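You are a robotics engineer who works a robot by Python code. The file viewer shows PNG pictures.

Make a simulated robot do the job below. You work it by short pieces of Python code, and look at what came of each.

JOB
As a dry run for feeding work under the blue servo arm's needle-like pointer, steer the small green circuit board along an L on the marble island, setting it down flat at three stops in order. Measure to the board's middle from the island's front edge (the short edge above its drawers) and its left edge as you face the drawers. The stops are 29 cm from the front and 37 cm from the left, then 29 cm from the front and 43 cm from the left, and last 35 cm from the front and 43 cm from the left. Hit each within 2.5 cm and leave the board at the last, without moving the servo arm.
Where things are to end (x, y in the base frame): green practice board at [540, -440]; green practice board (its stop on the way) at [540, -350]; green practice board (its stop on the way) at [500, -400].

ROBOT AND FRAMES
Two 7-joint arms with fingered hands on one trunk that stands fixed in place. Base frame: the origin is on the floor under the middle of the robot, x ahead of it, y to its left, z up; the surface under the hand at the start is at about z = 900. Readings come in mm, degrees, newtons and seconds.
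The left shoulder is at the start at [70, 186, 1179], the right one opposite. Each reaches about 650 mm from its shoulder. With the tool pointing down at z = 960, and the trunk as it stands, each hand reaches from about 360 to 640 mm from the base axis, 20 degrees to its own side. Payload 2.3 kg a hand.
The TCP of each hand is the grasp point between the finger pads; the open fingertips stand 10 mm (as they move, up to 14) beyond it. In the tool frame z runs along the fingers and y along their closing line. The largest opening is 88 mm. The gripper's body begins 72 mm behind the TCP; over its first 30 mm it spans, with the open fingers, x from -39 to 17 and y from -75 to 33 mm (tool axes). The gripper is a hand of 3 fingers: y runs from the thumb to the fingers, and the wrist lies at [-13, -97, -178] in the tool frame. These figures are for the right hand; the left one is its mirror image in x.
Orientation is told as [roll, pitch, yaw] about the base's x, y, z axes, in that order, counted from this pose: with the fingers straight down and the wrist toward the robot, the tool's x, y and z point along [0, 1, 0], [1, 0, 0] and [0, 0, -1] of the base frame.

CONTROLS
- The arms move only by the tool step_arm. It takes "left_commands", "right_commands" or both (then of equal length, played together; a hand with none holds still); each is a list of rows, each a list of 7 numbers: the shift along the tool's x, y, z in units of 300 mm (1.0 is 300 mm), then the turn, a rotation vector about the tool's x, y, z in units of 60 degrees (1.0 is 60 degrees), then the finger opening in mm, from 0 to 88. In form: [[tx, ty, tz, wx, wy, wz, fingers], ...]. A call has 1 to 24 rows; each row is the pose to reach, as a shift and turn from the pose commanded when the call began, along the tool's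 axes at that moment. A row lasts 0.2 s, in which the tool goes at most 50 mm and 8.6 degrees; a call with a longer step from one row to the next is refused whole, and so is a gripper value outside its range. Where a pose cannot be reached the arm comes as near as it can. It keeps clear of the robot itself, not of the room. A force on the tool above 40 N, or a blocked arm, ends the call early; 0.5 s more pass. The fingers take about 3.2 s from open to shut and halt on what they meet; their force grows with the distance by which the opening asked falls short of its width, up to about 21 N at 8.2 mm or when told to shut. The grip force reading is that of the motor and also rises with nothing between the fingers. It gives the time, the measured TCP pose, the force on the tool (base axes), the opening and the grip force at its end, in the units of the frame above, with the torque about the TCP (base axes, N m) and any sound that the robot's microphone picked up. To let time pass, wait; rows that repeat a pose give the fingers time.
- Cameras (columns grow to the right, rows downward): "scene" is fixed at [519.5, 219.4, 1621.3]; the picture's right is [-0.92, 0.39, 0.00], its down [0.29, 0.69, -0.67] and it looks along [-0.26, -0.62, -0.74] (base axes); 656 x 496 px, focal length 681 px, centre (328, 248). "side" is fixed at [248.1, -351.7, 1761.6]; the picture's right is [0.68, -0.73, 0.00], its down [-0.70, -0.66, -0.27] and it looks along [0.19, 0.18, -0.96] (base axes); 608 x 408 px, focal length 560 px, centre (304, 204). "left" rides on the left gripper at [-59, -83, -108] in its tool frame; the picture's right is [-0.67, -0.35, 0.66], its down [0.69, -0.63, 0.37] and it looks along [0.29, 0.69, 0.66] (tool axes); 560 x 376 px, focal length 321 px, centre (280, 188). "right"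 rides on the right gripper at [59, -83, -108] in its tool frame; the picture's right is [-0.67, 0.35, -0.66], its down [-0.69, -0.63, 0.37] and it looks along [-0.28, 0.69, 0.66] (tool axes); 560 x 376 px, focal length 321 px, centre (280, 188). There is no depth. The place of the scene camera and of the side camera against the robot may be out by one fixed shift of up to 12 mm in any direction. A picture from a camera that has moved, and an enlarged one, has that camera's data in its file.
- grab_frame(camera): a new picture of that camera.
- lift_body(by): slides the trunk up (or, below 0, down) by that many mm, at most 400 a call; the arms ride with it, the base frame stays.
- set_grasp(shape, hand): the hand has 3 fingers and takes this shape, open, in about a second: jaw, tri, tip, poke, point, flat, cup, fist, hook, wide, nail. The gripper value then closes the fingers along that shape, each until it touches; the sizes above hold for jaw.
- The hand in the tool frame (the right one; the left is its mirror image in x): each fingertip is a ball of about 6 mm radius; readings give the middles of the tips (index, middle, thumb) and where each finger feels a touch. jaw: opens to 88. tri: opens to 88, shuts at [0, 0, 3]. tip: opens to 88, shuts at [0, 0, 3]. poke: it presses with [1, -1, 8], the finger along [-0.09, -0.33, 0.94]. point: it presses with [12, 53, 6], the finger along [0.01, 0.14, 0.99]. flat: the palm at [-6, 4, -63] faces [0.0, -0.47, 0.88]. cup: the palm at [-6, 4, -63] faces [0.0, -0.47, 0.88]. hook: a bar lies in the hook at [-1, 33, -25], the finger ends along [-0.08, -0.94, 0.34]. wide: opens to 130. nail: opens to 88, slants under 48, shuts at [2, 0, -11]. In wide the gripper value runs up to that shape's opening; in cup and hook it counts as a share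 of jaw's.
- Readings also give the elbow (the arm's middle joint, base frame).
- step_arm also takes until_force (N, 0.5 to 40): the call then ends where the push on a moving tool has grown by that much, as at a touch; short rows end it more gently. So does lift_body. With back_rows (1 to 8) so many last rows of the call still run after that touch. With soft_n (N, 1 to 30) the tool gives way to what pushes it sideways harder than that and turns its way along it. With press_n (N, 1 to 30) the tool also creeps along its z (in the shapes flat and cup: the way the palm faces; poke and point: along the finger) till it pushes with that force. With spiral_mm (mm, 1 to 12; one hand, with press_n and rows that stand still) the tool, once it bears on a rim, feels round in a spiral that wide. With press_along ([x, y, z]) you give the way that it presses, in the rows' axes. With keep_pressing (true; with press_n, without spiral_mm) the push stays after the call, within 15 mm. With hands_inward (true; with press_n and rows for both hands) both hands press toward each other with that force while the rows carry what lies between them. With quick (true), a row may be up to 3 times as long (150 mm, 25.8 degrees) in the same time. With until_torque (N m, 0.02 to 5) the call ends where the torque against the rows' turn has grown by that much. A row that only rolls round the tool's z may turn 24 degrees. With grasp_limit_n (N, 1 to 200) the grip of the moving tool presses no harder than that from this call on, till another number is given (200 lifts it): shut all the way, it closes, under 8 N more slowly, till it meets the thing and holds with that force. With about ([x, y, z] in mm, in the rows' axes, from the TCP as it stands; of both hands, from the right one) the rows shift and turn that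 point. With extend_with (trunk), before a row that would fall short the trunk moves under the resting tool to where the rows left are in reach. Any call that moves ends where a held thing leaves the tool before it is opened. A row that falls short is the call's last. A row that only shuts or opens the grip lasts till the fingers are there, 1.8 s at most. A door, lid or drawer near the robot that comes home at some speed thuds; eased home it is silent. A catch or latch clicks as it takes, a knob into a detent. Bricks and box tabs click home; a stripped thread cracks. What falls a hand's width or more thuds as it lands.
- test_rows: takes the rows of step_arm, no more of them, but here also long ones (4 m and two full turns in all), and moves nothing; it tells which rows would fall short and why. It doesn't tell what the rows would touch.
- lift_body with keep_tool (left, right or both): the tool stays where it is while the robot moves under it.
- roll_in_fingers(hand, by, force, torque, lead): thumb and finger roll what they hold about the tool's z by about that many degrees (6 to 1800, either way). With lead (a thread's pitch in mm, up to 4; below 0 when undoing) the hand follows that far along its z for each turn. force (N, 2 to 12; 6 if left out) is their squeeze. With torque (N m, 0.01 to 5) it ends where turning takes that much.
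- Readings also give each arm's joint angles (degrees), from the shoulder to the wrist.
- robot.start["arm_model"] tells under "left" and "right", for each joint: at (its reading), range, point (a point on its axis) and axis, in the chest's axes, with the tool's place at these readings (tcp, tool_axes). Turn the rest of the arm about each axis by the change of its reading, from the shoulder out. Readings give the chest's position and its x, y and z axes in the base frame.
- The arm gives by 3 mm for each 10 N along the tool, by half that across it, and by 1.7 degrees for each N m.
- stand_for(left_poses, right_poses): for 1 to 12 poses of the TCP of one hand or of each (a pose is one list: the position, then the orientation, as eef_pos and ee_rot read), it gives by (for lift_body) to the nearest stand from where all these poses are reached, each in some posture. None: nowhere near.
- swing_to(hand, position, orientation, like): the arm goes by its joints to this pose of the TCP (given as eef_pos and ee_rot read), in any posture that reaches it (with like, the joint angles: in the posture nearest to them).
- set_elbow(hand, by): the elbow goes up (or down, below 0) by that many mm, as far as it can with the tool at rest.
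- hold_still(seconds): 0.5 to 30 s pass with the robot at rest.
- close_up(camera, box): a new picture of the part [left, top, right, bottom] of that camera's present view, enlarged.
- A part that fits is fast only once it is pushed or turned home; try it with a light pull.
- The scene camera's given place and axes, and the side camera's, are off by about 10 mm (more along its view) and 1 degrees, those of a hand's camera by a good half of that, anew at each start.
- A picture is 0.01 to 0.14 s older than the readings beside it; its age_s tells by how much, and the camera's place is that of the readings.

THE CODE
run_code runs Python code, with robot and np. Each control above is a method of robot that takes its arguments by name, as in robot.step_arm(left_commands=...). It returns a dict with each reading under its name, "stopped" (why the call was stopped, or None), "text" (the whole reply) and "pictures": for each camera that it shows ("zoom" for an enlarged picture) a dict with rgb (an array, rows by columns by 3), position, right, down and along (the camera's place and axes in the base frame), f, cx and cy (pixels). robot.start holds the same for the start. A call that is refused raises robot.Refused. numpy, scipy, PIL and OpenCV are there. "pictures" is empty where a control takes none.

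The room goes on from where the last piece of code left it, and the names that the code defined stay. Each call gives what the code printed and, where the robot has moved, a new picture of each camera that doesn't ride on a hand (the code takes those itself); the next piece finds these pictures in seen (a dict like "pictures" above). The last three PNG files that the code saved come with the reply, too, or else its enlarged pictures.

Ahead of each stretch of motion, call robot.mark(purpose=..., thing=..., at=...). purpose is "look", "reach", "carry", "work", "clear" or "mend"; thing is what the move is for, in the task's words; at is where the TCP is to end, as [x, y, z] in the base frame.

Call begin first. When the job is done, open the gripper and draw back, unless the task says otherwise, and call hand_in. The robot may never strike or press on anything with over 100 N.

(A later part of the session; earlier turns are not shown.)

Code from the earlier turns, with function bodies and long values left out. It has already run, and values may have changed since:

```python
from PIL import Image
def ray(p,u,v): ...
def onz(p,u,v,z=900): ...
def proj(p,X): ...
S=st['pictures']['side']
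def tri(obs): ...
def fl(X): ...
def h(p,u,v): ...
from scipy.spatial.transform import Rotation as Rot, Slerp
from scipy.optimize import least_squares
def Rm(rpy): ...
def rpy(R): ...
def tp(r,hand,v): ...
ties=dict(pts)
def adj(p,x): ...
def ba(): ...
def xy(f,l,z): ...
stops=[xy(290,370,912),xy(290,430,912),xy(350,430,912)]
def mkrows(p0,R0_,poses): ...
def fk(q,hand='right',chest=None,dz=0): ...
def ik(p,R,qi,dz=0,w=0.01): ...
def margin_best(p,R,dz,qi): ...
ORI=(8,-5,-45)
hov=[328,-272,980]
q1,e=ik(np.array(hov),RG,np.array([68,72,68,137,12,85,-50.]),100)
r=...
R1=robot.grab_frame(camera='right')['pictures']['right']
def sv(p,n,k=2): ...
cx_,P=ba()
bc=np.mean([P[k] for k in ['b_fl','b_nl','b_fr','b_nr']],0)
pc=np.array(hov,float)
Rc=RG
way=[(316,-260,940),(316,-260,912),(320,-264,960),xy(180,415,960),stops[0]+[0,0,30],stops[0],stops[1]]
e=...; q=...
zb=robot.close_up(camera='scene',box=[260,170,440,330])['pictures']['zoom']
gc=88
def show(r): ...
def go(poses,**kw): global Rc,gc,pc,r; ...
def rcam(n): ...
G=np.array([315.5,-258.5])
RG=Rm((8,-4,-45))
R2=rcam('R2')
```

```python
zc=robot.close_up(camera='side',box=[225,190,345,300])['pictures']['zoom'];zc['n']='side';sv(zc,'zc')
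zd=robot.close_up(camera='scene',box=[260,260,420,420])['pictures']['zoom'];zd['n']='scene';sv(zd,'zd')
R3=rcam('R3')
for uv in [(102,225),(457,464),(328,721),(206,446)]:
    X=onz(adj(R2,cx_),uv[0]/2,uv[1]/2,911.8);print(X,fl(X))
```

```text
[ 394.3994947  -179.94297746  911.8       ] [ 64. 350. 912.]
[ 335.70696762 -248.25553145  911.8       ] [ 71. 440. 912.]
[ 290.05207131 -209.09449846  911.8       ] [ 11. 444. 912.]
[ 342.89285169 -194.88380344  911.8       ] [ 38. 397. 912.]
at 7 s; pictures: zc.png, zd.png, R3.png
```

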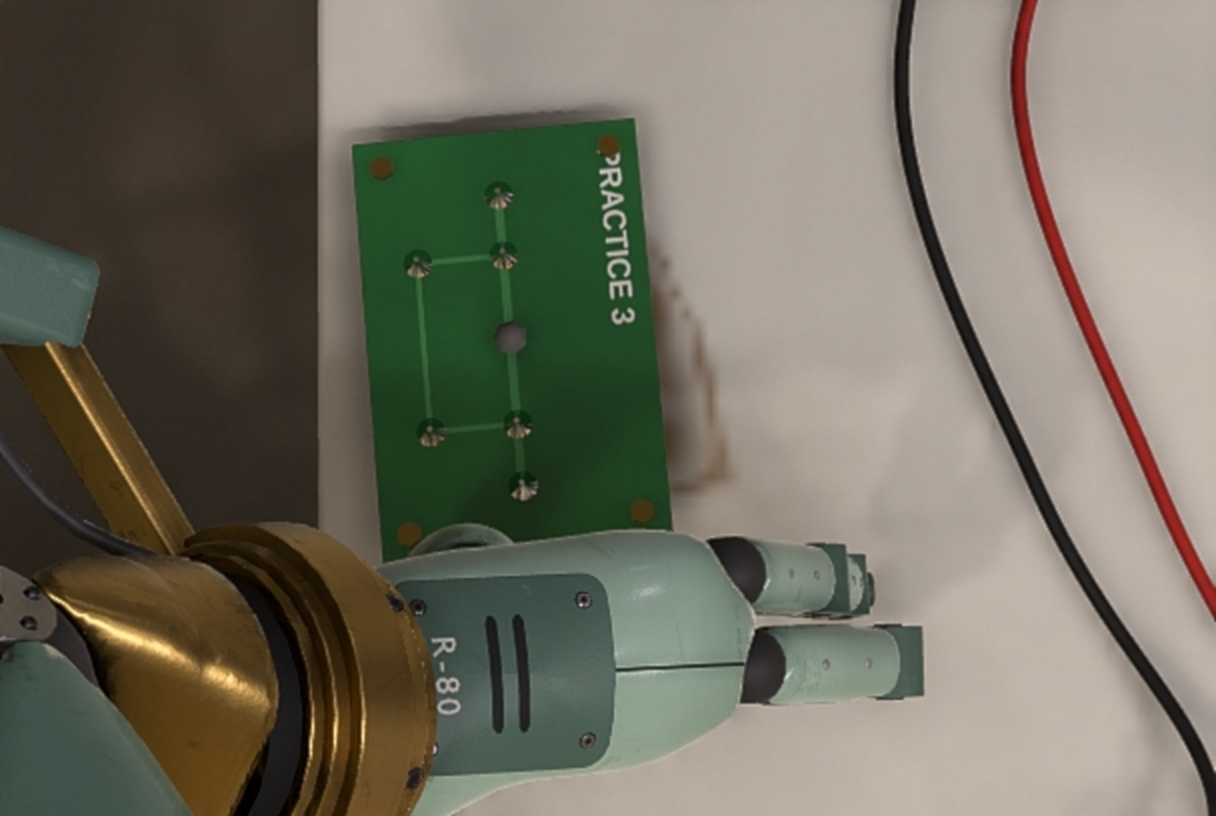

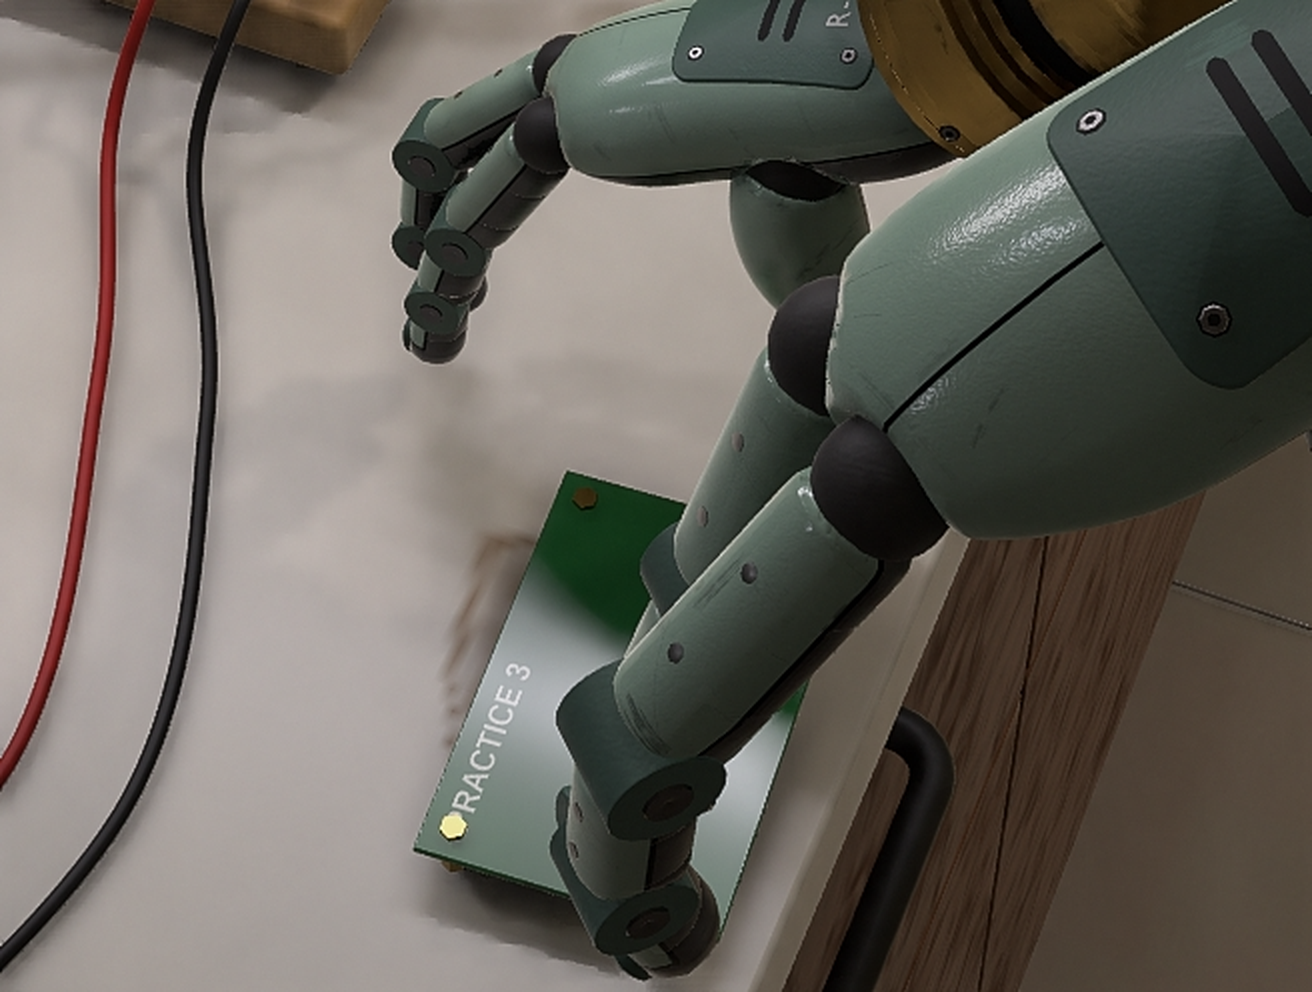

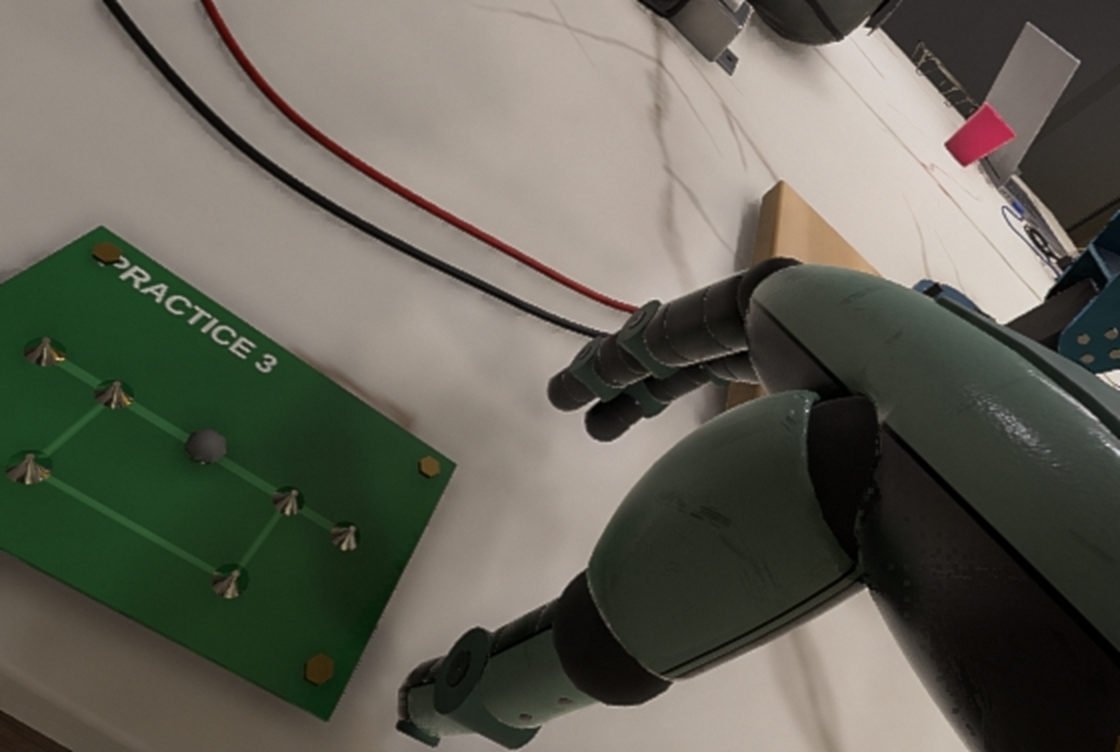

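```python
print([fl(onz(adj(zc,cx_),u/2,v/2,911.8)) for u,v in [(352,146),(635,119),(510,337)]],fl(onz(adj(zc,cx_),319/2,300/2,900)))
G=np.array([343.2,-194.2]);RG=Rm((8,-2,-40.7))
poses=[(xy(55,458,931),Rm((8,-3.5,-44.5)),74),(xy(44,440,935),Rm((8,-3,-43)),74),(xy(39,415,933),Rm((8,-2.5,-41.5)),74),(xy(38,400,926),RG,74),((*G,918),RG,74)]
t=robot.test_rows(right_commands=mkrows(pc,Rc,poses+[((*G,910),RG,74),((*G,935),RG,74),(xy(70,395,955),RG,74)]))['text'];print(t)
if t.startswith('every row'):
    robot.mark(purpose='mend',thing='green circuit board',at=[343,-194,912])
    go(poses);R4=rcam('R4')
```

```text
[array([  6., 356., 912.]), array([ 65., 351., 912.]), array([ 38., 397., 912.])] [ -3. 386. 900.]
every row is in reach
right fingertips at the last pose, as now bent (base frame): [[402.0, -240.0, 953.0], [394.0, -251.0, 952.0], [335.0, -189.0, 951.0]]
stopped None
time_s: 8.8
right_eef_pos: [343.4, -193.3, 918.7]
right_ee_rot: [8.1, -2.2, -41.0]
right_ft_force: [0.7, 0.1, 0.0]
right_torque: [-0.02, 0.0, -0.05]
right_grip_width: 75.1
right_grip_force: 0.1
right_fingertips: [[4.0, 43.6, 4.5], [-9.7, 43.0, 4.2], [-0.2, -43.0, 2.5]]
right_joint angles: [62.8, 46.6, 64.6, 122.2, 12.7, 89.3, -39.0]
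right_elbow: [220.7, -339.9, 1191.8]
right joints allow a turn about the tool's z of: [270.0, -360.0]
trunk travel left (down, up): [-837.0, 3.0]
chest position: [5.0, -1.0, 1279.0]
tips [array([ 81., 388., 916.]), array([ 81., 401., 915.]), array([ -6., 398., 915.])] [np.float64(916.5), np.float64(914.8), np.float64(914.5)] tcp [ 37. 395. 919.] wrist [ -63.  440. 1089.]
at 9 s; pictures: scene, side, R4.png
```

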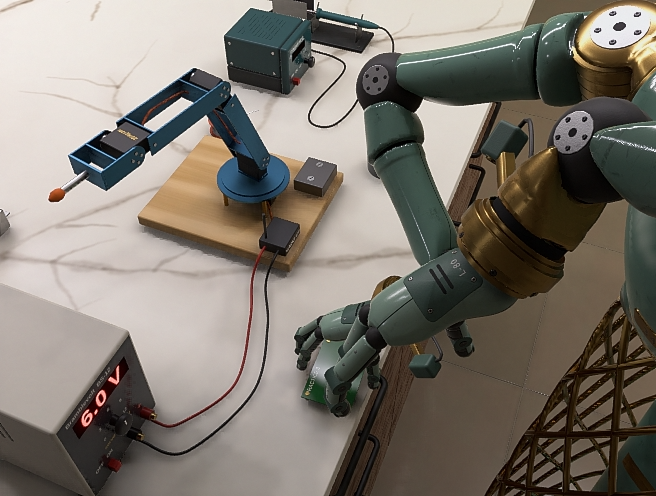

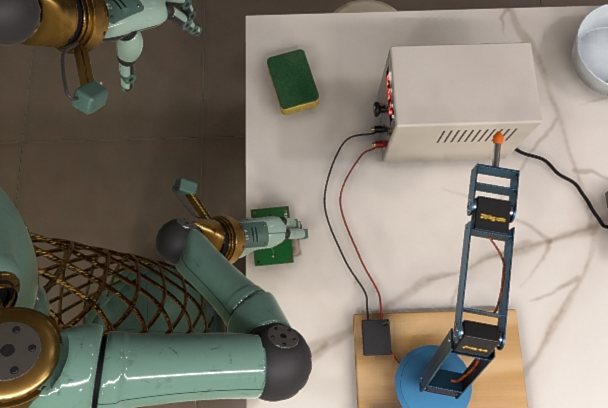

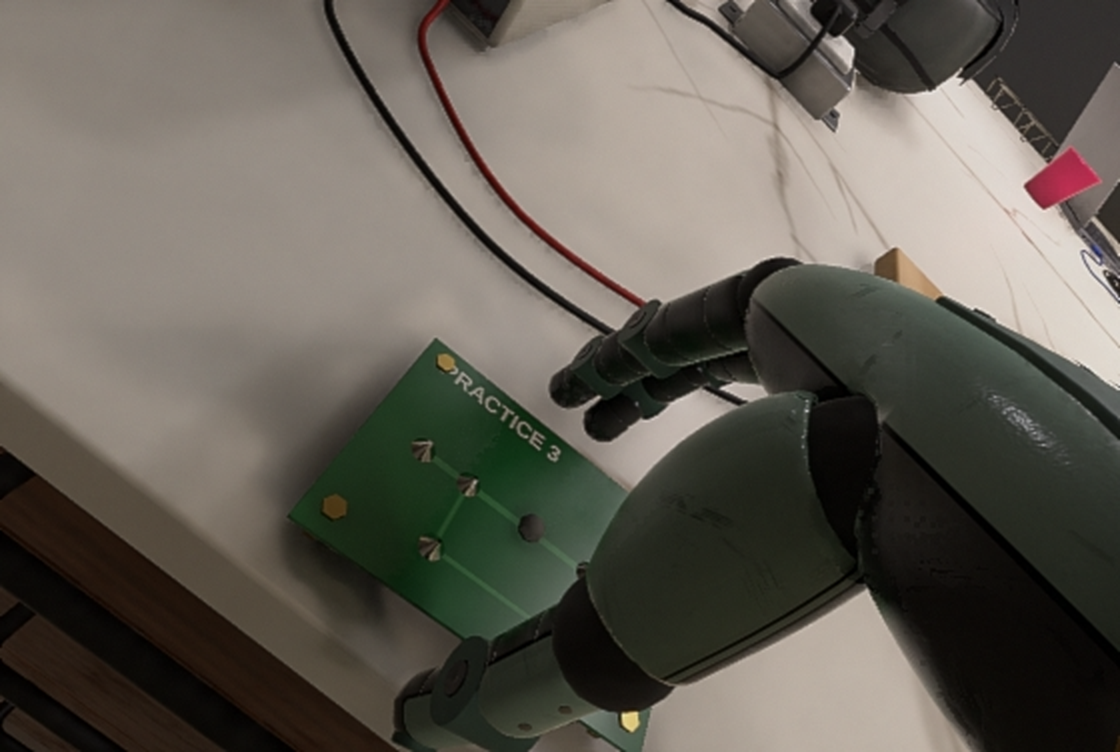

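```python
for a,b in [((102,225),(436,337)),((206,446),(531,527)),((319,669),(630,720))]:
    print(tri([h(adj(R2,cx_),*a),h(adj(R4,cx_),*b)]))
a=onz(adj(R4,cx_),218,168.5,911.8);b=onz(adj(R4,cx_),144,258,911.8);print(a,b,np.linalg.norm(a-b))
robot.mark(purpose='reach',thing='green circuit board',at=[343,-195,911])
G=np.array([343.0,-194.8])
go([((*G,914.5),RG,70),((*G,911),RG,68)],until_force=3)
if not r['stopped']:
    go([(pc,RG,50),(pc,RG,50)],grasp_limit_n=9)
R5=rcam('R5')
```

```text
(array([ 391.1, -179.5,  915.7]), [0.2, 0.2])
(array([ 341.4, -194.1,  916. ]), [0.5, 0.5])
(array([ 298.5, -207.7,  916. ]), [0.5, 0.5])
[ 394.12987895 -182.0592233   911.8       ] [ 348.7314804  -143.21373744  911.8       ] 59.74936286482743
stopped None
time_s: 9.7
right_eef_pos: [343.6, -195.0, 911.1]
right_ee_rot: [8.1, -2.0, -40.9]
right_ft_force: [-0.3, 0.5, -0.2]
right_torque: [0.0, -0.01, 0.05]
right_grip_width: 68.1
right_grip_force: 0.0
right_fingertips: [[5.4, 39.2, 4.2], [-9.4, 40.2, 3.0], [0.0, -37.4, 2.4]]
right_joint angles: [61.9, 46.2, 64.0, 120.5, 11.8, 88.1, -38.4]
right_elbow: [218.3, -336.4, 1189.0]
right joints allow a turn about the tool's z of: [270.0, -360.0]
trunk travel left (down, up): [-837.0, 3.0]
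chest position: [5.0, -0.9, 1279.0]
tips [array([ 77., 388., 909.]), array([ 79., 402., 908.]), array([  1., 399., 907.])] [np.float64(909.1), np.float64(908.2), np.float64(907.4)] tcp [ 39. 396. 911.] wrist [ -61.  441. 1082.]
stopped None
time_s: 11.2
right_eef_pos: [343.8, -195.1, 911.2]
right_ee_rot: [8.2, -2.2, -41.0]
right_ft_force: [-0.3, -0.3, -0.5]
right_mean force: [-0.03, -0.2, -0.32]
right_torque: [0.0, 0.02, 0.04]
right_grip_width: 48.1
right_grip_force: 2.7
right_fingertips: [[4.8, 32.6, 2.7], [-8.7, 29.6, 3.0], [0.3, -31.6, 1.8]]
right_touch: [[6.7, 31.4, -9.0], -, [-0.4, -26.5, -2.6]]
right_joint angles: [61.9, 46.2, 64.0, 120.6, 11.8, 88.1, -38.4]
right_elbow: [218.3, -336.4, 1189.0]
right joints allow a turn about the tool's z of: [270.0, -360.0]
trunk travel left (down, up): [-837.0, 3.0]
chest position: [5.1, -0.9, 1278.9]
tips [array([ 71., 389., 910.]), array([ 69., 402., 908.]), array([  7., 398., 908.])] [np.float64(910.5), np.float64(908.1), np.float64(908.2)] tcp [ 39. 396. 911.] wrist [ -62.  442. 1082.]
at 11 s; pictures: scene, side, R5.png
```

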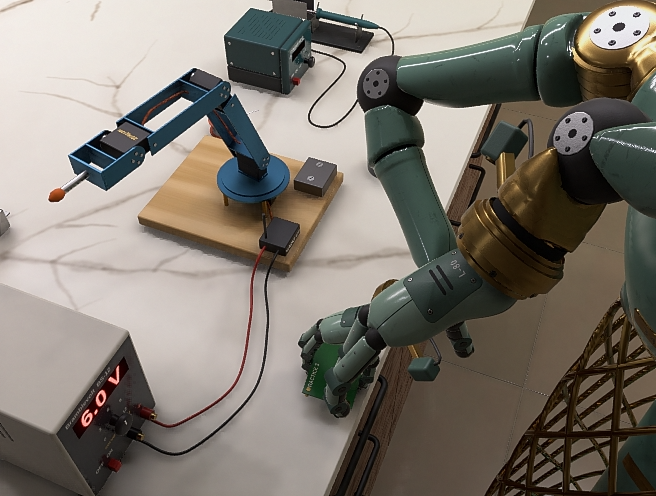

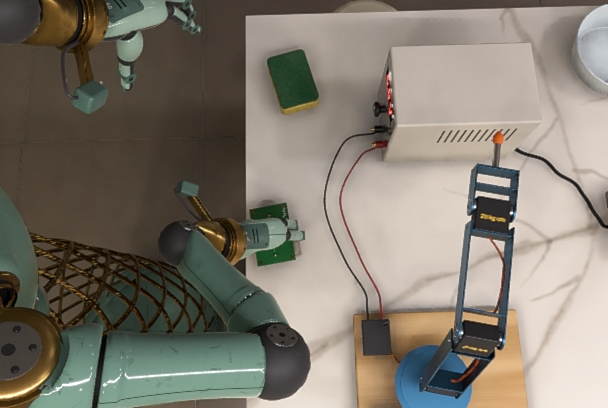

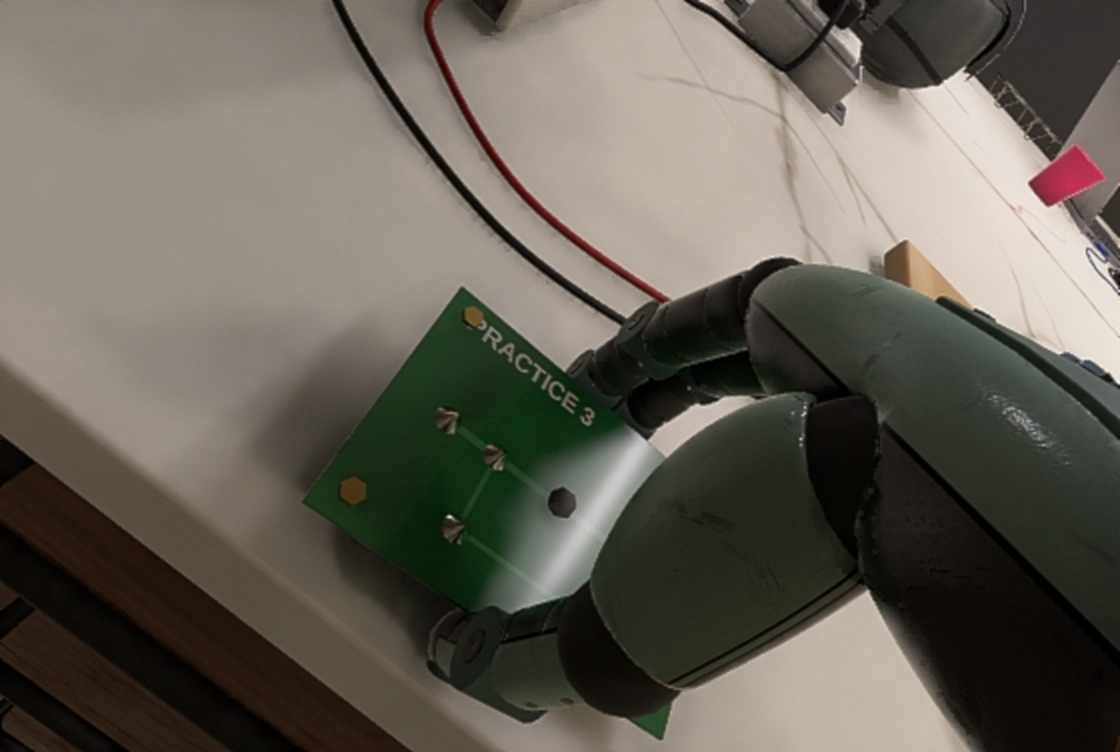

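```python
# board frame: u across (toward far edge), v along (toward left), w up
BM={'fl':(30,45,0),'nl':(-30,45,0),'nr':(-30,-45,0),'fr':(30,-45,0),'blob':(0,0,1.5),'hfl':(24.5,39.5,1),'hnl':(-24.5,39.5,1),'hnr':(-24.5,-39.5,1),'hfr':(24.5,-39.5,1)}
def pnp(p,obs,c0):
    q=adj(p,cx_)
    def res(x):
        R=Rot.from_euler('xyz',x[3:],degrees=True).as_matrix()
        return np.concatenate([proj(q,x[:3]+R@BM[k])*2-uv for k,uv in obs.items()])
    s=least_squares(res,np.r_[c0,0,0,-43]);print('board',s.x.round(1),fl(s.x[:3]),'res',np.abs(s.fun).max().round(1));return s.x
pnp(R2,{'fl':(102,225),'fr':(457,464),'nr':(328,721),'blob':(206,446),'hfl':(105,253),'hfr':(429,467),'hnr':(319,669)},[343,-195,912])
pnp(R4,{'fl':(436,337),'nl':(288,516),'blob':(531,527),'hfl':(446,361),'hnl':(334,507),'hnr':(629,720)},[343,-195,912])
pnp(R5,{'fl':(462,286),'nl':(302,501),'nr':(664,740),'blob':(562,502),'hfl':(473,315),'hnl':(352,491)},[343,-195,912])
ze=robot.close_up(camera='right',box=[190,130,400,376])['pictures']['zoom'];sv(ze,'ze')
zf=robot.close_up(camera='scene',box=[285,305,400,420])['pictures']['zoom'];sv(zf,'zf')
zg=robot.grab_frame(camera='left')['pictures']['left'];sv(zg,'zg')
```

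```text
board [ 3.424e+02 -1.945e+02  9.117e+02 -0.000e+00  4.000e-01 -4.060e+01] [ 37. 397. 912.] res 2.7
board [ 3.430e+02 -1.976e+02  9.105e+02  3.000e-01 -1.000e-01 -4.050e+01] [ 40. 399. 910.] res 1.8
board [ 344.7 -197.1  920.1    4.    -8.8  -37.4] [ 41. 397. 920.] res 2.0
at 11 s; pictures: ze.png, zf.png, zg.png
```

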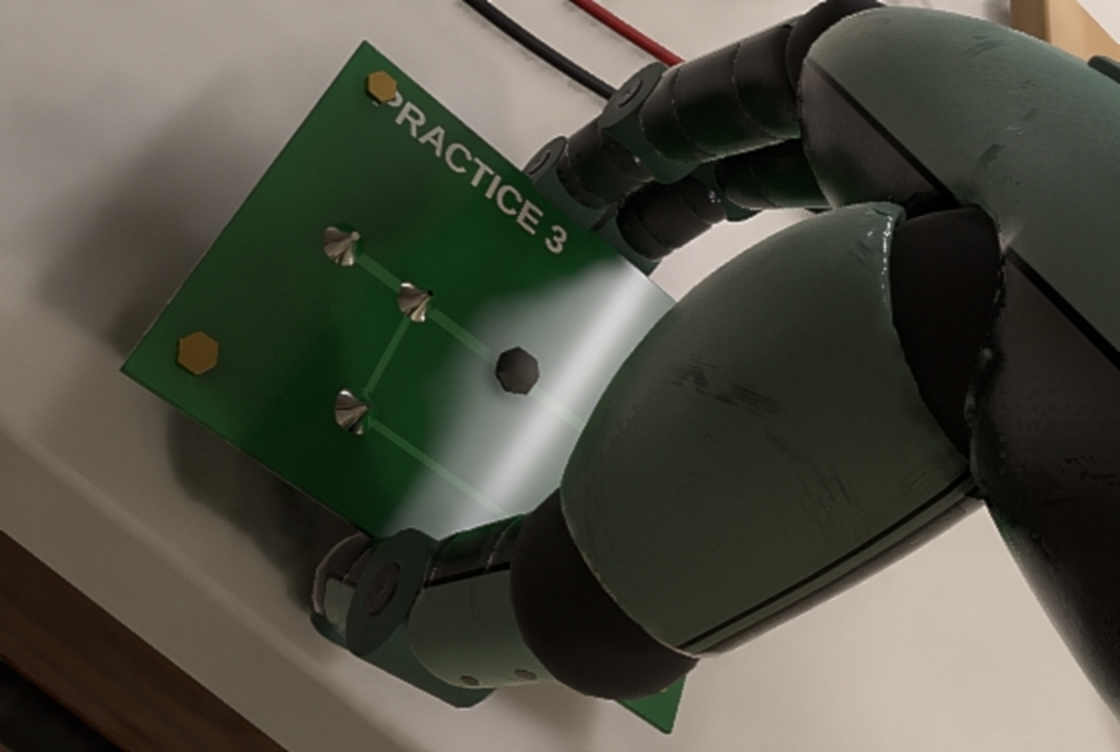

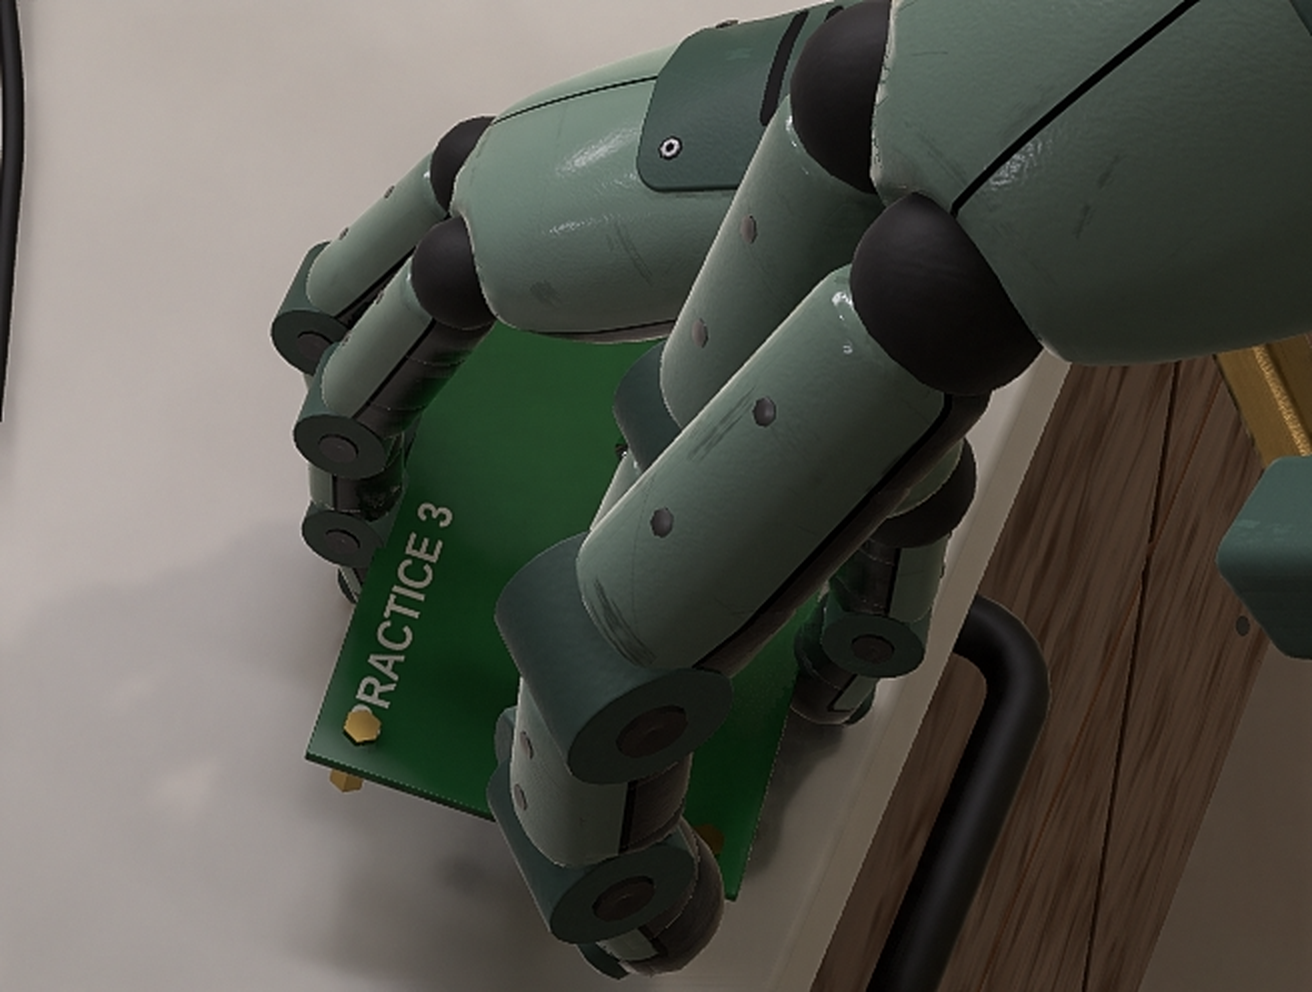

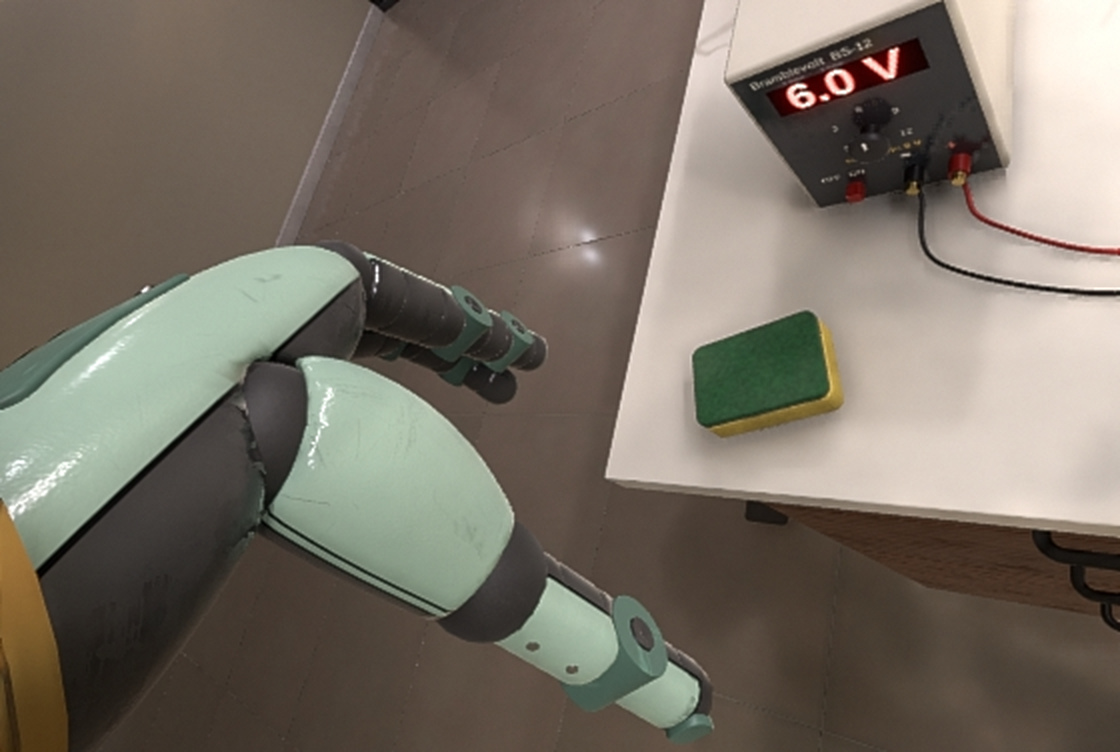

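```python
from scipy.interpolate import PchipInterpolator
def path(way,n):
    # way: list of (pos, rpy, grip), from the commanded pose; eased along its length
    W=np.array([np.r_[pc,rpy(Rc),gc]]+[np.r_[p,o,g] for p,o,g in way])
    d=np.r_[0,np.cumsum(np.maximum(np.linalg.norm(np.diff(W[:,:3],axis=0),axis=1),1e-3))]
    f=PchipInterpolator(d/d[-1],W);s=np.arange(1,n+1)/n;s=0.15*s+0.85*(1-np.cos(np.pi*s))/2
    return [(w[:3],Rm(w[3:6]),float(w[6])) for w in f(s)]
poses=path([(xy(42,396,928),(8,-2,-41),46),(xy(75,394,945),(7,-2,-42),46),(xy(190,381,947),(6,-2,-45),46),(xy(289,370,935),(6,-2,-47),46)],14)
poses=[(p,R,46) for p,R,g in poses]
t=robot.test_rows(right_commands=mkrows(pc,Rc,poses))['text'];print(t)
if t.startswith('every row'):
    robot.mark(purpose='carry',thing='green circuit board',at=[540,-354,911])
    go(poses);R6=rcam('R6')
```

```text
every row is in reach
right fingertips at the last pose, as now bent (base frame): [[565.0, -373.0, 934.0], [553.0, -381.0, 932.0], [518.0, -331.0, 932.0]]
stopped None
time_s: 15.3
right_eef_pos: [539.1, -351.5, 934.6]
right_ee_rot: [6.0, -1.9, -46.9]
right_ft_force: [-1.0, -0.4, -0.1]
right_torque: [0.0, 0.02, 0.0]
right_grip_width: 47.1
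right_grip_force: 5.1
right_fingertips: [[4.9, 31.4, 3.3], [-9.6, 28.4, 2.8], [1.0, -31.0, 2.8]]
right_touch: [[5.4, 32.0, -9.0], [-9.0, 32.4, -8.8], [0.1, -26.9, -3.3]]
right_joint angles: [73.3, 36.8, 70.2, 47.0, 53.9, 40.9, -90.0]
right_elbow: [256.5, -304.8, 1216.4]
right joints allow a turn about the tool's z of: [20.0, -30.0]
trunk travel left (down, up): [-837.0, 3.0]
chest position: [6.4, -2.8, 1278.6]
tips [array([319., 365., 933.]), array([316., 379., 932.]), array([257., 366., 931.])] [np.float64(932.9), np.float64(931.8), np.float64(930.9)] tcp [288. 369. 935.] wrist [ 184.  397. 1107.]
at 15 s; pictures: scene, side, R6.png
```

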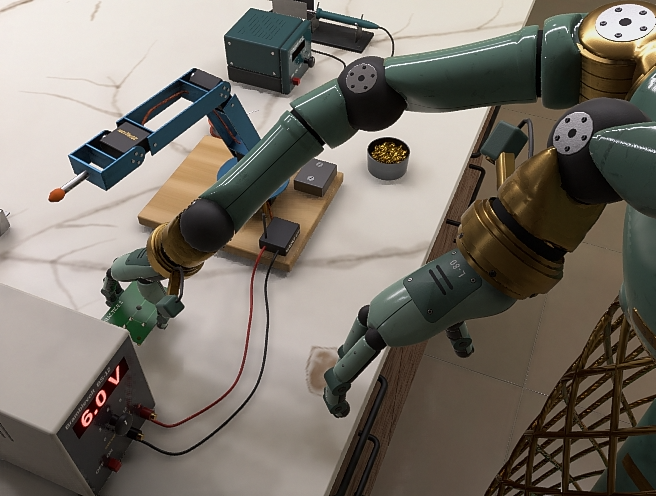

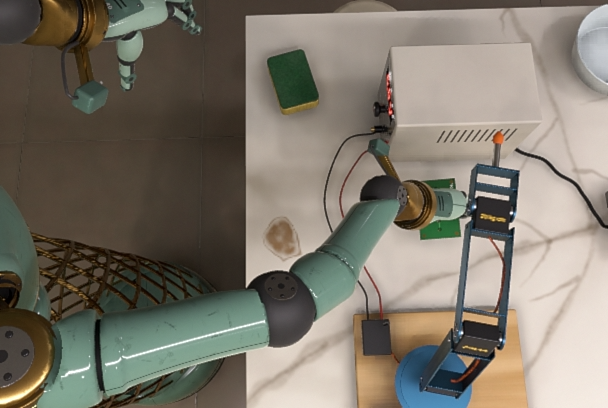

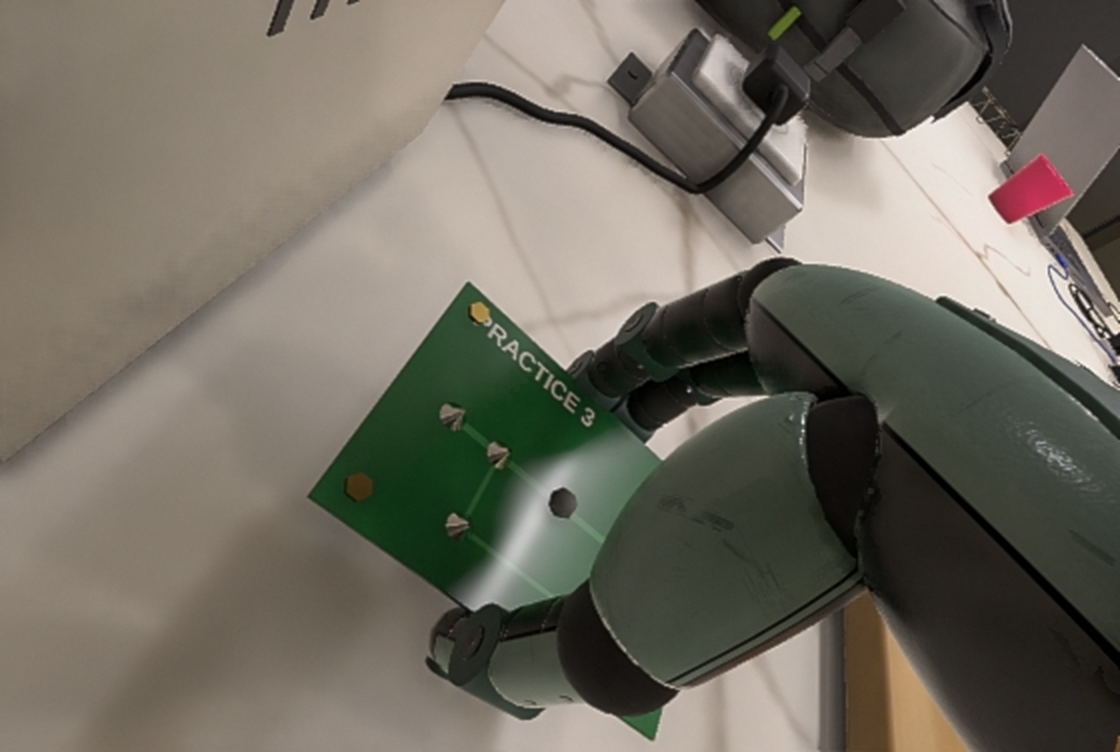

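```python
b=pnp(R6,{'fl':(469,281),'nl':(307,496),'nr':(654,742),'blob':(562,503),'hfl':(479,312),'hnl':(358,487)},[540,-352,942])
Rn=Rm(r['right_ee_rot']);off=Rn.T@(b[:3]-r['right_eef_pos']);print('in tool',off)
rr=robot.lift_body(by=-105,keep_tool='right');show(rr)
o1=(4,-0.5,-46);Rn=Rm(o1);tgt=stops[0]-Rn@off;print(tgt)
if not rr['stopped']:
    go([((*tgt[:2],925),Rn,46),((*tgt[:2],916),Rn,46),((*tgt[:2],912.5),Rn,46),((*tgt[:2],910.5),Rn,46),((*tgt[:2],909),Rn,46),((*tgt[:2],908),Rn,46)],until_force=2.5)
R7=rcam('R7')
```

```text
board [ 540.1 -355.8  941.3    5.9   -7.5  -43.5] [291. 371. 941.] res 2.4
in tool [-1.55806945  4.02729713 -6.78357446]
stopped None
time_s: 17.6
right_eef_pos: [537.3, -353.3, 936.4]
right_ee_rot: [6.0, -1.9, -46.9]
right_ft_force: [0.2, -0.1, -1.4]
right_torque: [-0.01, 0.03, -0.01]
right_grip_width: 48.1
right_grip_force: 5.6
right_fingertips: [[4.9, 31.4, 3.3], [-8.4, 28.8, 3.0], [-0.5, -31.9, 3.9]]
right_touch: [[6.3, 31.7, -9.2], -, [-0.1, -28.6, -2.2]]
right_joint angles: [88.6, 48.3, 75.4, 68.0, 55.6, 58.6, -95.8]
right_elbow: [236.8, -341.0, 1166.9]
trunk travel left (down, up): [-732.0, 108.0]
chest position: [5.6, -3.0, 1174.4]
tips [array([319., 367., 935.]), array([316., 380., 933.]), array([256., 370., 931.])] [np.float64(934.7), np.float64(933.5), np.float64(931.4)] tcp [288. 371. 936.] wrist [ 184.  399. 1109.]
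[ 538.63277264 -349.92698702  905.3067446 ]
stopped stopped in row 6 (right hand): the force on the tool changed by as much as was asked; the commanded pose now lies on the row's line, as far along as the tool got
time_s: 20.3
right_eef_pos: [537.2, -349.2, 910.6]
right_ee_rot: [4.0, -0.6, -46.0]
right_ft_force: [0.5, -1.0, -0.1]
right_torque: [-0.03, 0.03, -0.01]
right_grip_width: 49.0
right_grip_force: 4.0
right_fingertips: [[4.9, 31.4, 3.3], [-8.4, 28.8, 3.0], [-0.5, -31.9, 3.9]]
right_touch: [[6.3, 31.4, -9.3], -, [0.3, -28.2, -2.3]]
right_joint angles: [85.4, 45.0, 74.1, 63.1, 56.7, 56.2, -96.9]
right_elbow: [245.3, -329.2, 1153.6]
right joints allow a turn about the tool's z of: [30.0, -30.0]
trunk travel left (down, up): [-732.0, 108.0]
chest position: [5.7, -3.0, 1174.3]
stopped in row 6 (right hand): the force on the tool changed by as much as was asked; the commanded pose now lies on the row's line, as far along as the tool got
tips [array([316., 364., 908.]), array([313., 377., 907.]), array([253., 368., 906.])] [np.float64(908.0), np.float64(907.3), np.float64(906.3)] tcp [285. 368. 911.] wrist [ 185.  392. 1086.]
at 20 s; pictures: scene, side, R7.png
```

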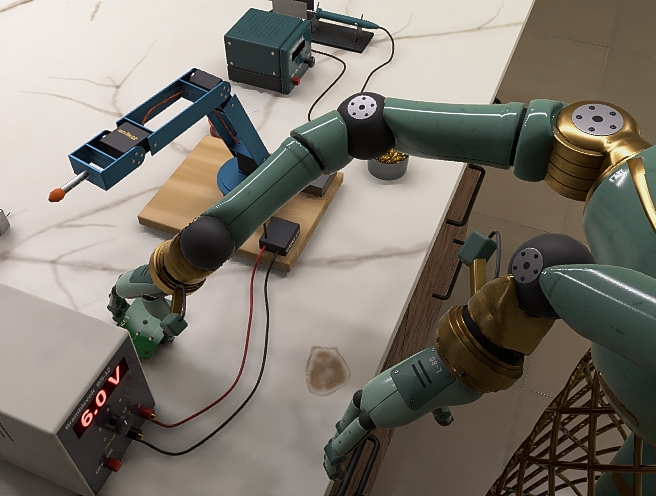

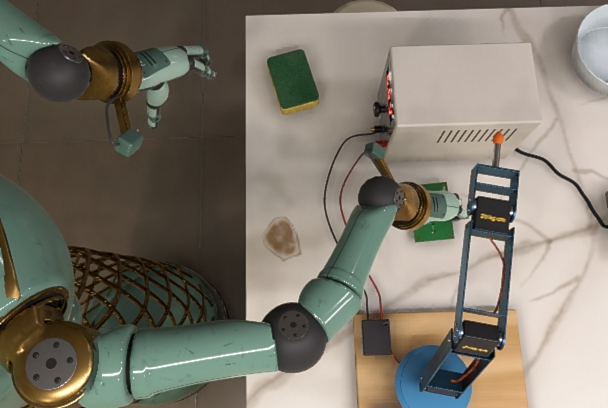

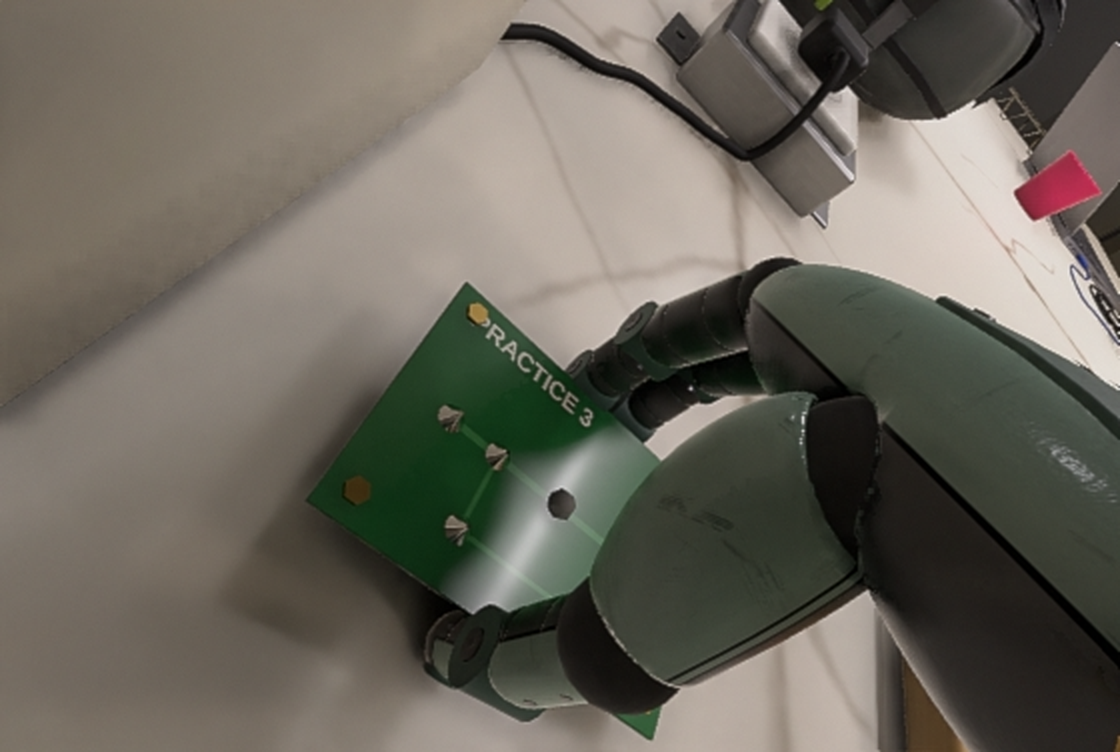

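```python
robot.mark(purpose='clear',thing='green circuit board',at=[538,-350,912])
p=pc+[0,0,1.0]
go([(p,Rc,51),(p,Rc,55),(p,Rc,60),(p,Rc,68)])
rr=robot.hold_still(seconds=1.0);show(rr)
R8=rcam('R8')
def zs(n,box=[370,160,530,300]):
    z=robot.close_up(camera='side',box=box)['pictures']['zoom'];z['n']='side';sv(z,n);return z
zh=zs('zh')
```

```text
stopped None
time_s: 22.3
right_eef_pos: [537.6, -349.5, 910.8]
right_ee_rot: [4.0, -0.6, -46.0]
right_ft_force: [-0.3, 0.9, -0.4]
right_mean force: [0.07, -0.01, 0.09]
right_torque: [0.01, -0.01, 0.01]
right_grip_width: 68.9
right_grip_force: 0.0
right_fingertips: [[4.5, 40.1, 3.0], [-8.9, 40.3, 3.2], [0.2, -41.5, 3.7]]
right_joint angles: [85.4, 44.9, 74.1, 62.9, 56.8, 56.0, -97.2]
right_elbow: [245.7, -333.0, 1154.2]
right joints allow a turn about the tool's z of: [30.0, -30.0]
trunk travel left (down, up): [-732.0, 108.0]
chest position: [5.6, -2.8, 1174.3]
tips [array([325., 364., 909.]), array([325., 378., 907.]), array([244., 367., 907.])] [np.float64(908.5), np.float64(907.4), np.float64(906.7)] tcp [285. 368. 911.] wrist [ 186.  392. 1086.]
stopped None
time_s: 23.3
right_eef_pos: [537.6, -349.5, 910.8]
right_ee_rot: [4.0, -0.6, -46.0]
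right_ft_force: [-0.4, 0.6, 0.3]
right_mean force: [0.05, 0.09, -0.05]
right_torque: [-0.02, 0.0, -0.02]
right_grip_width: 68.9
right_grip_force: 0.1
right_fingertips: [[4.5, 40.1, 3.0], [-8.9, 40.3, 3.2], [0.2, -41.5, 3.7]]
right_joint angles: [85.4, 44.9, 74.1, 62.9, 56.8, 56.0, -97.2]
right_elbow: [245.7, -333.0, 1154.2]
trunk travel left (down, up): [-732.0, 108.0]
chest position: [5.7, -2.8, 1174.3]
tips [array([325., 364., 909.]), array([325., 378., 907.]), array([244., 367., 907.])] [np.float64(908.5), np.float64(907.4), np.float64(906.7)] tcp [285. 368. 911.] wrist [ 186.  392. 1086.]
at 23 s; pictures: scene, side, R8.png, zh.png
```

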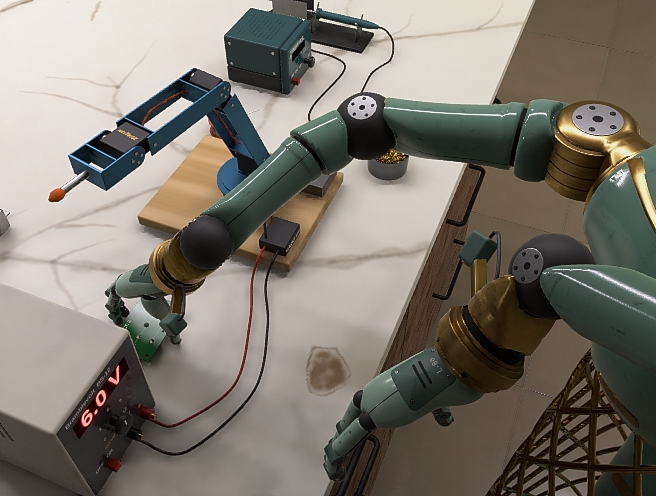

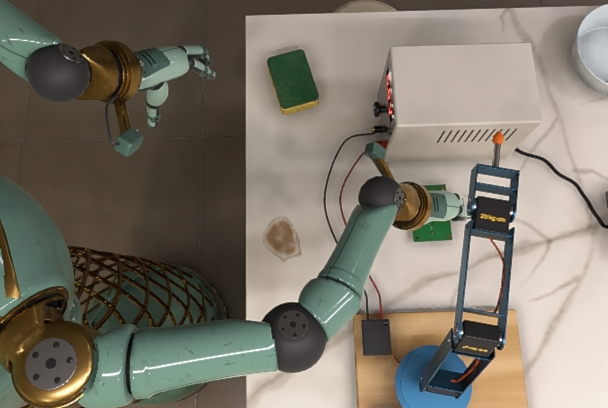

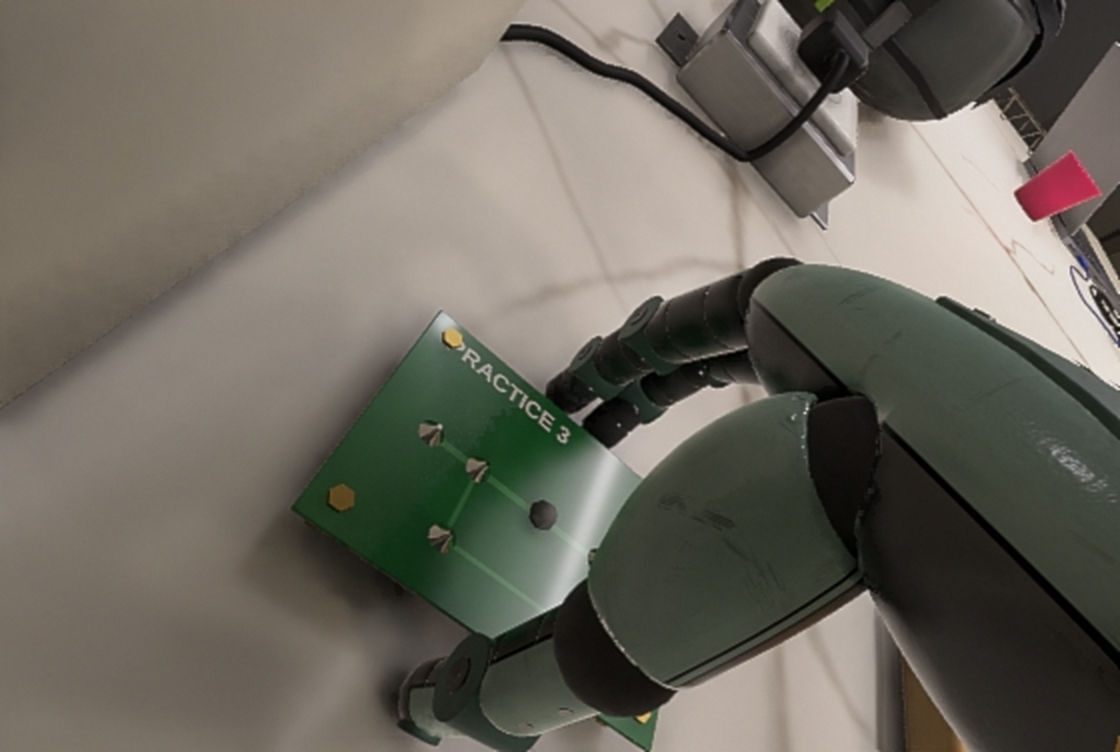

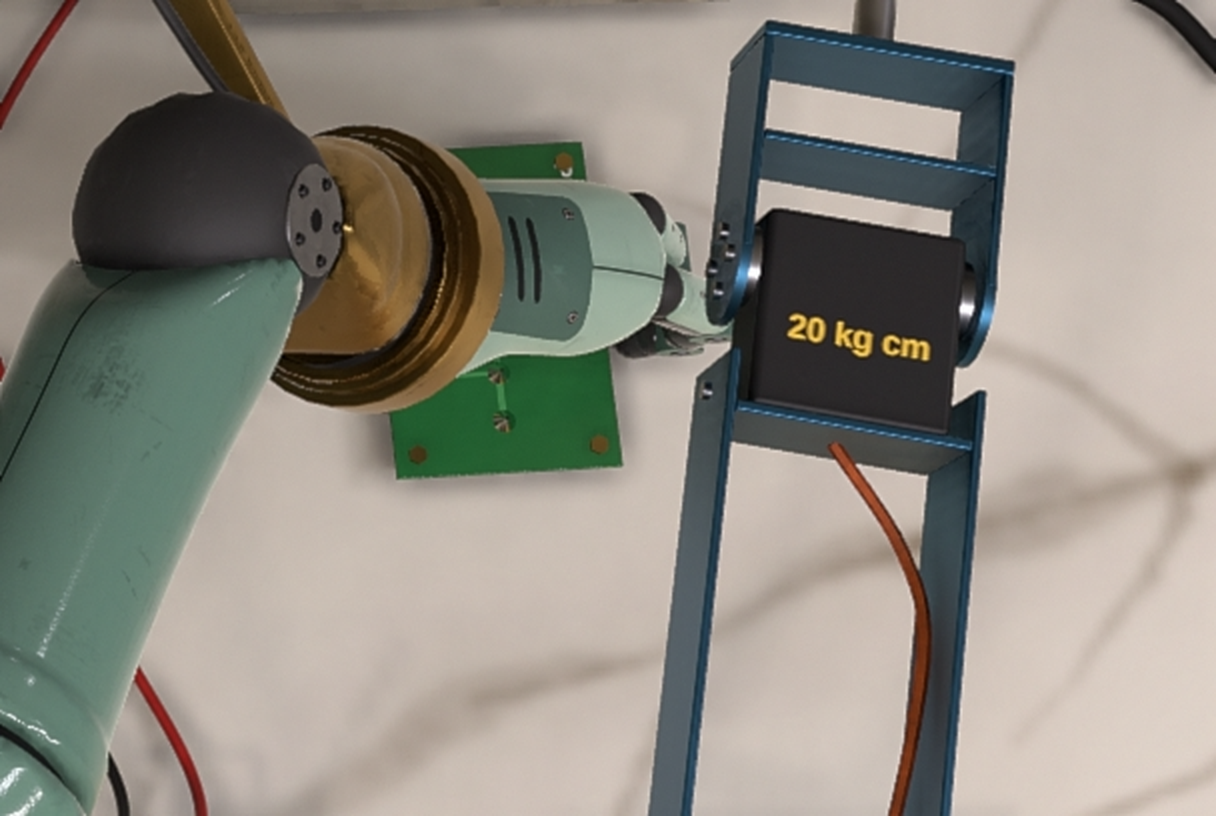

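```python
b=pnp(R8,{'fl':(441,309),'nl':(291,508),'blob':(542,514),'hfl':(452,338),'hnl':(341,497)},[540,-352,912])
a1=onz(adj(zh,cx_),582/2,142/2,911.8);a2=onz(adj(zh,cx_),397/2,479/2,911.8);print((a1+a2)/2,fl((a1+a2)/2))
print('island corner by side camera',fl(onz(adj(S,cx_),246,16,900)))
Rt=Rm((7,-3,-44))
print(robot.test_rows(right_commands=mkrows(pc,Rc,[(w,Rt,50) for w in [xy(289,370,925),xy(289,430,925),xy(289,430,911),xy(320,430,922),xy(349,430,920),xy(349,430,911)]]))['text'])
```

```text
board [ 5.383e+02 -3.511e+02  9.113e+02  4.000e-01  2.000e-01 -4.290e+01] [287. 369. 911.] res 2.5
[ 537.09048082 -349.53580997  911.8       ] [285. 369. 912.]
island corner by side camera [ -2.   5. 900.]
every row is in reach
right fingertips at the last pose, as now bent (base frame): [[573.0, -463.0, 910.0], [563.0, -473.0, 908.0], [511.0, -410.0, 905.0]]
at 23 s; pictures: scene, side
```

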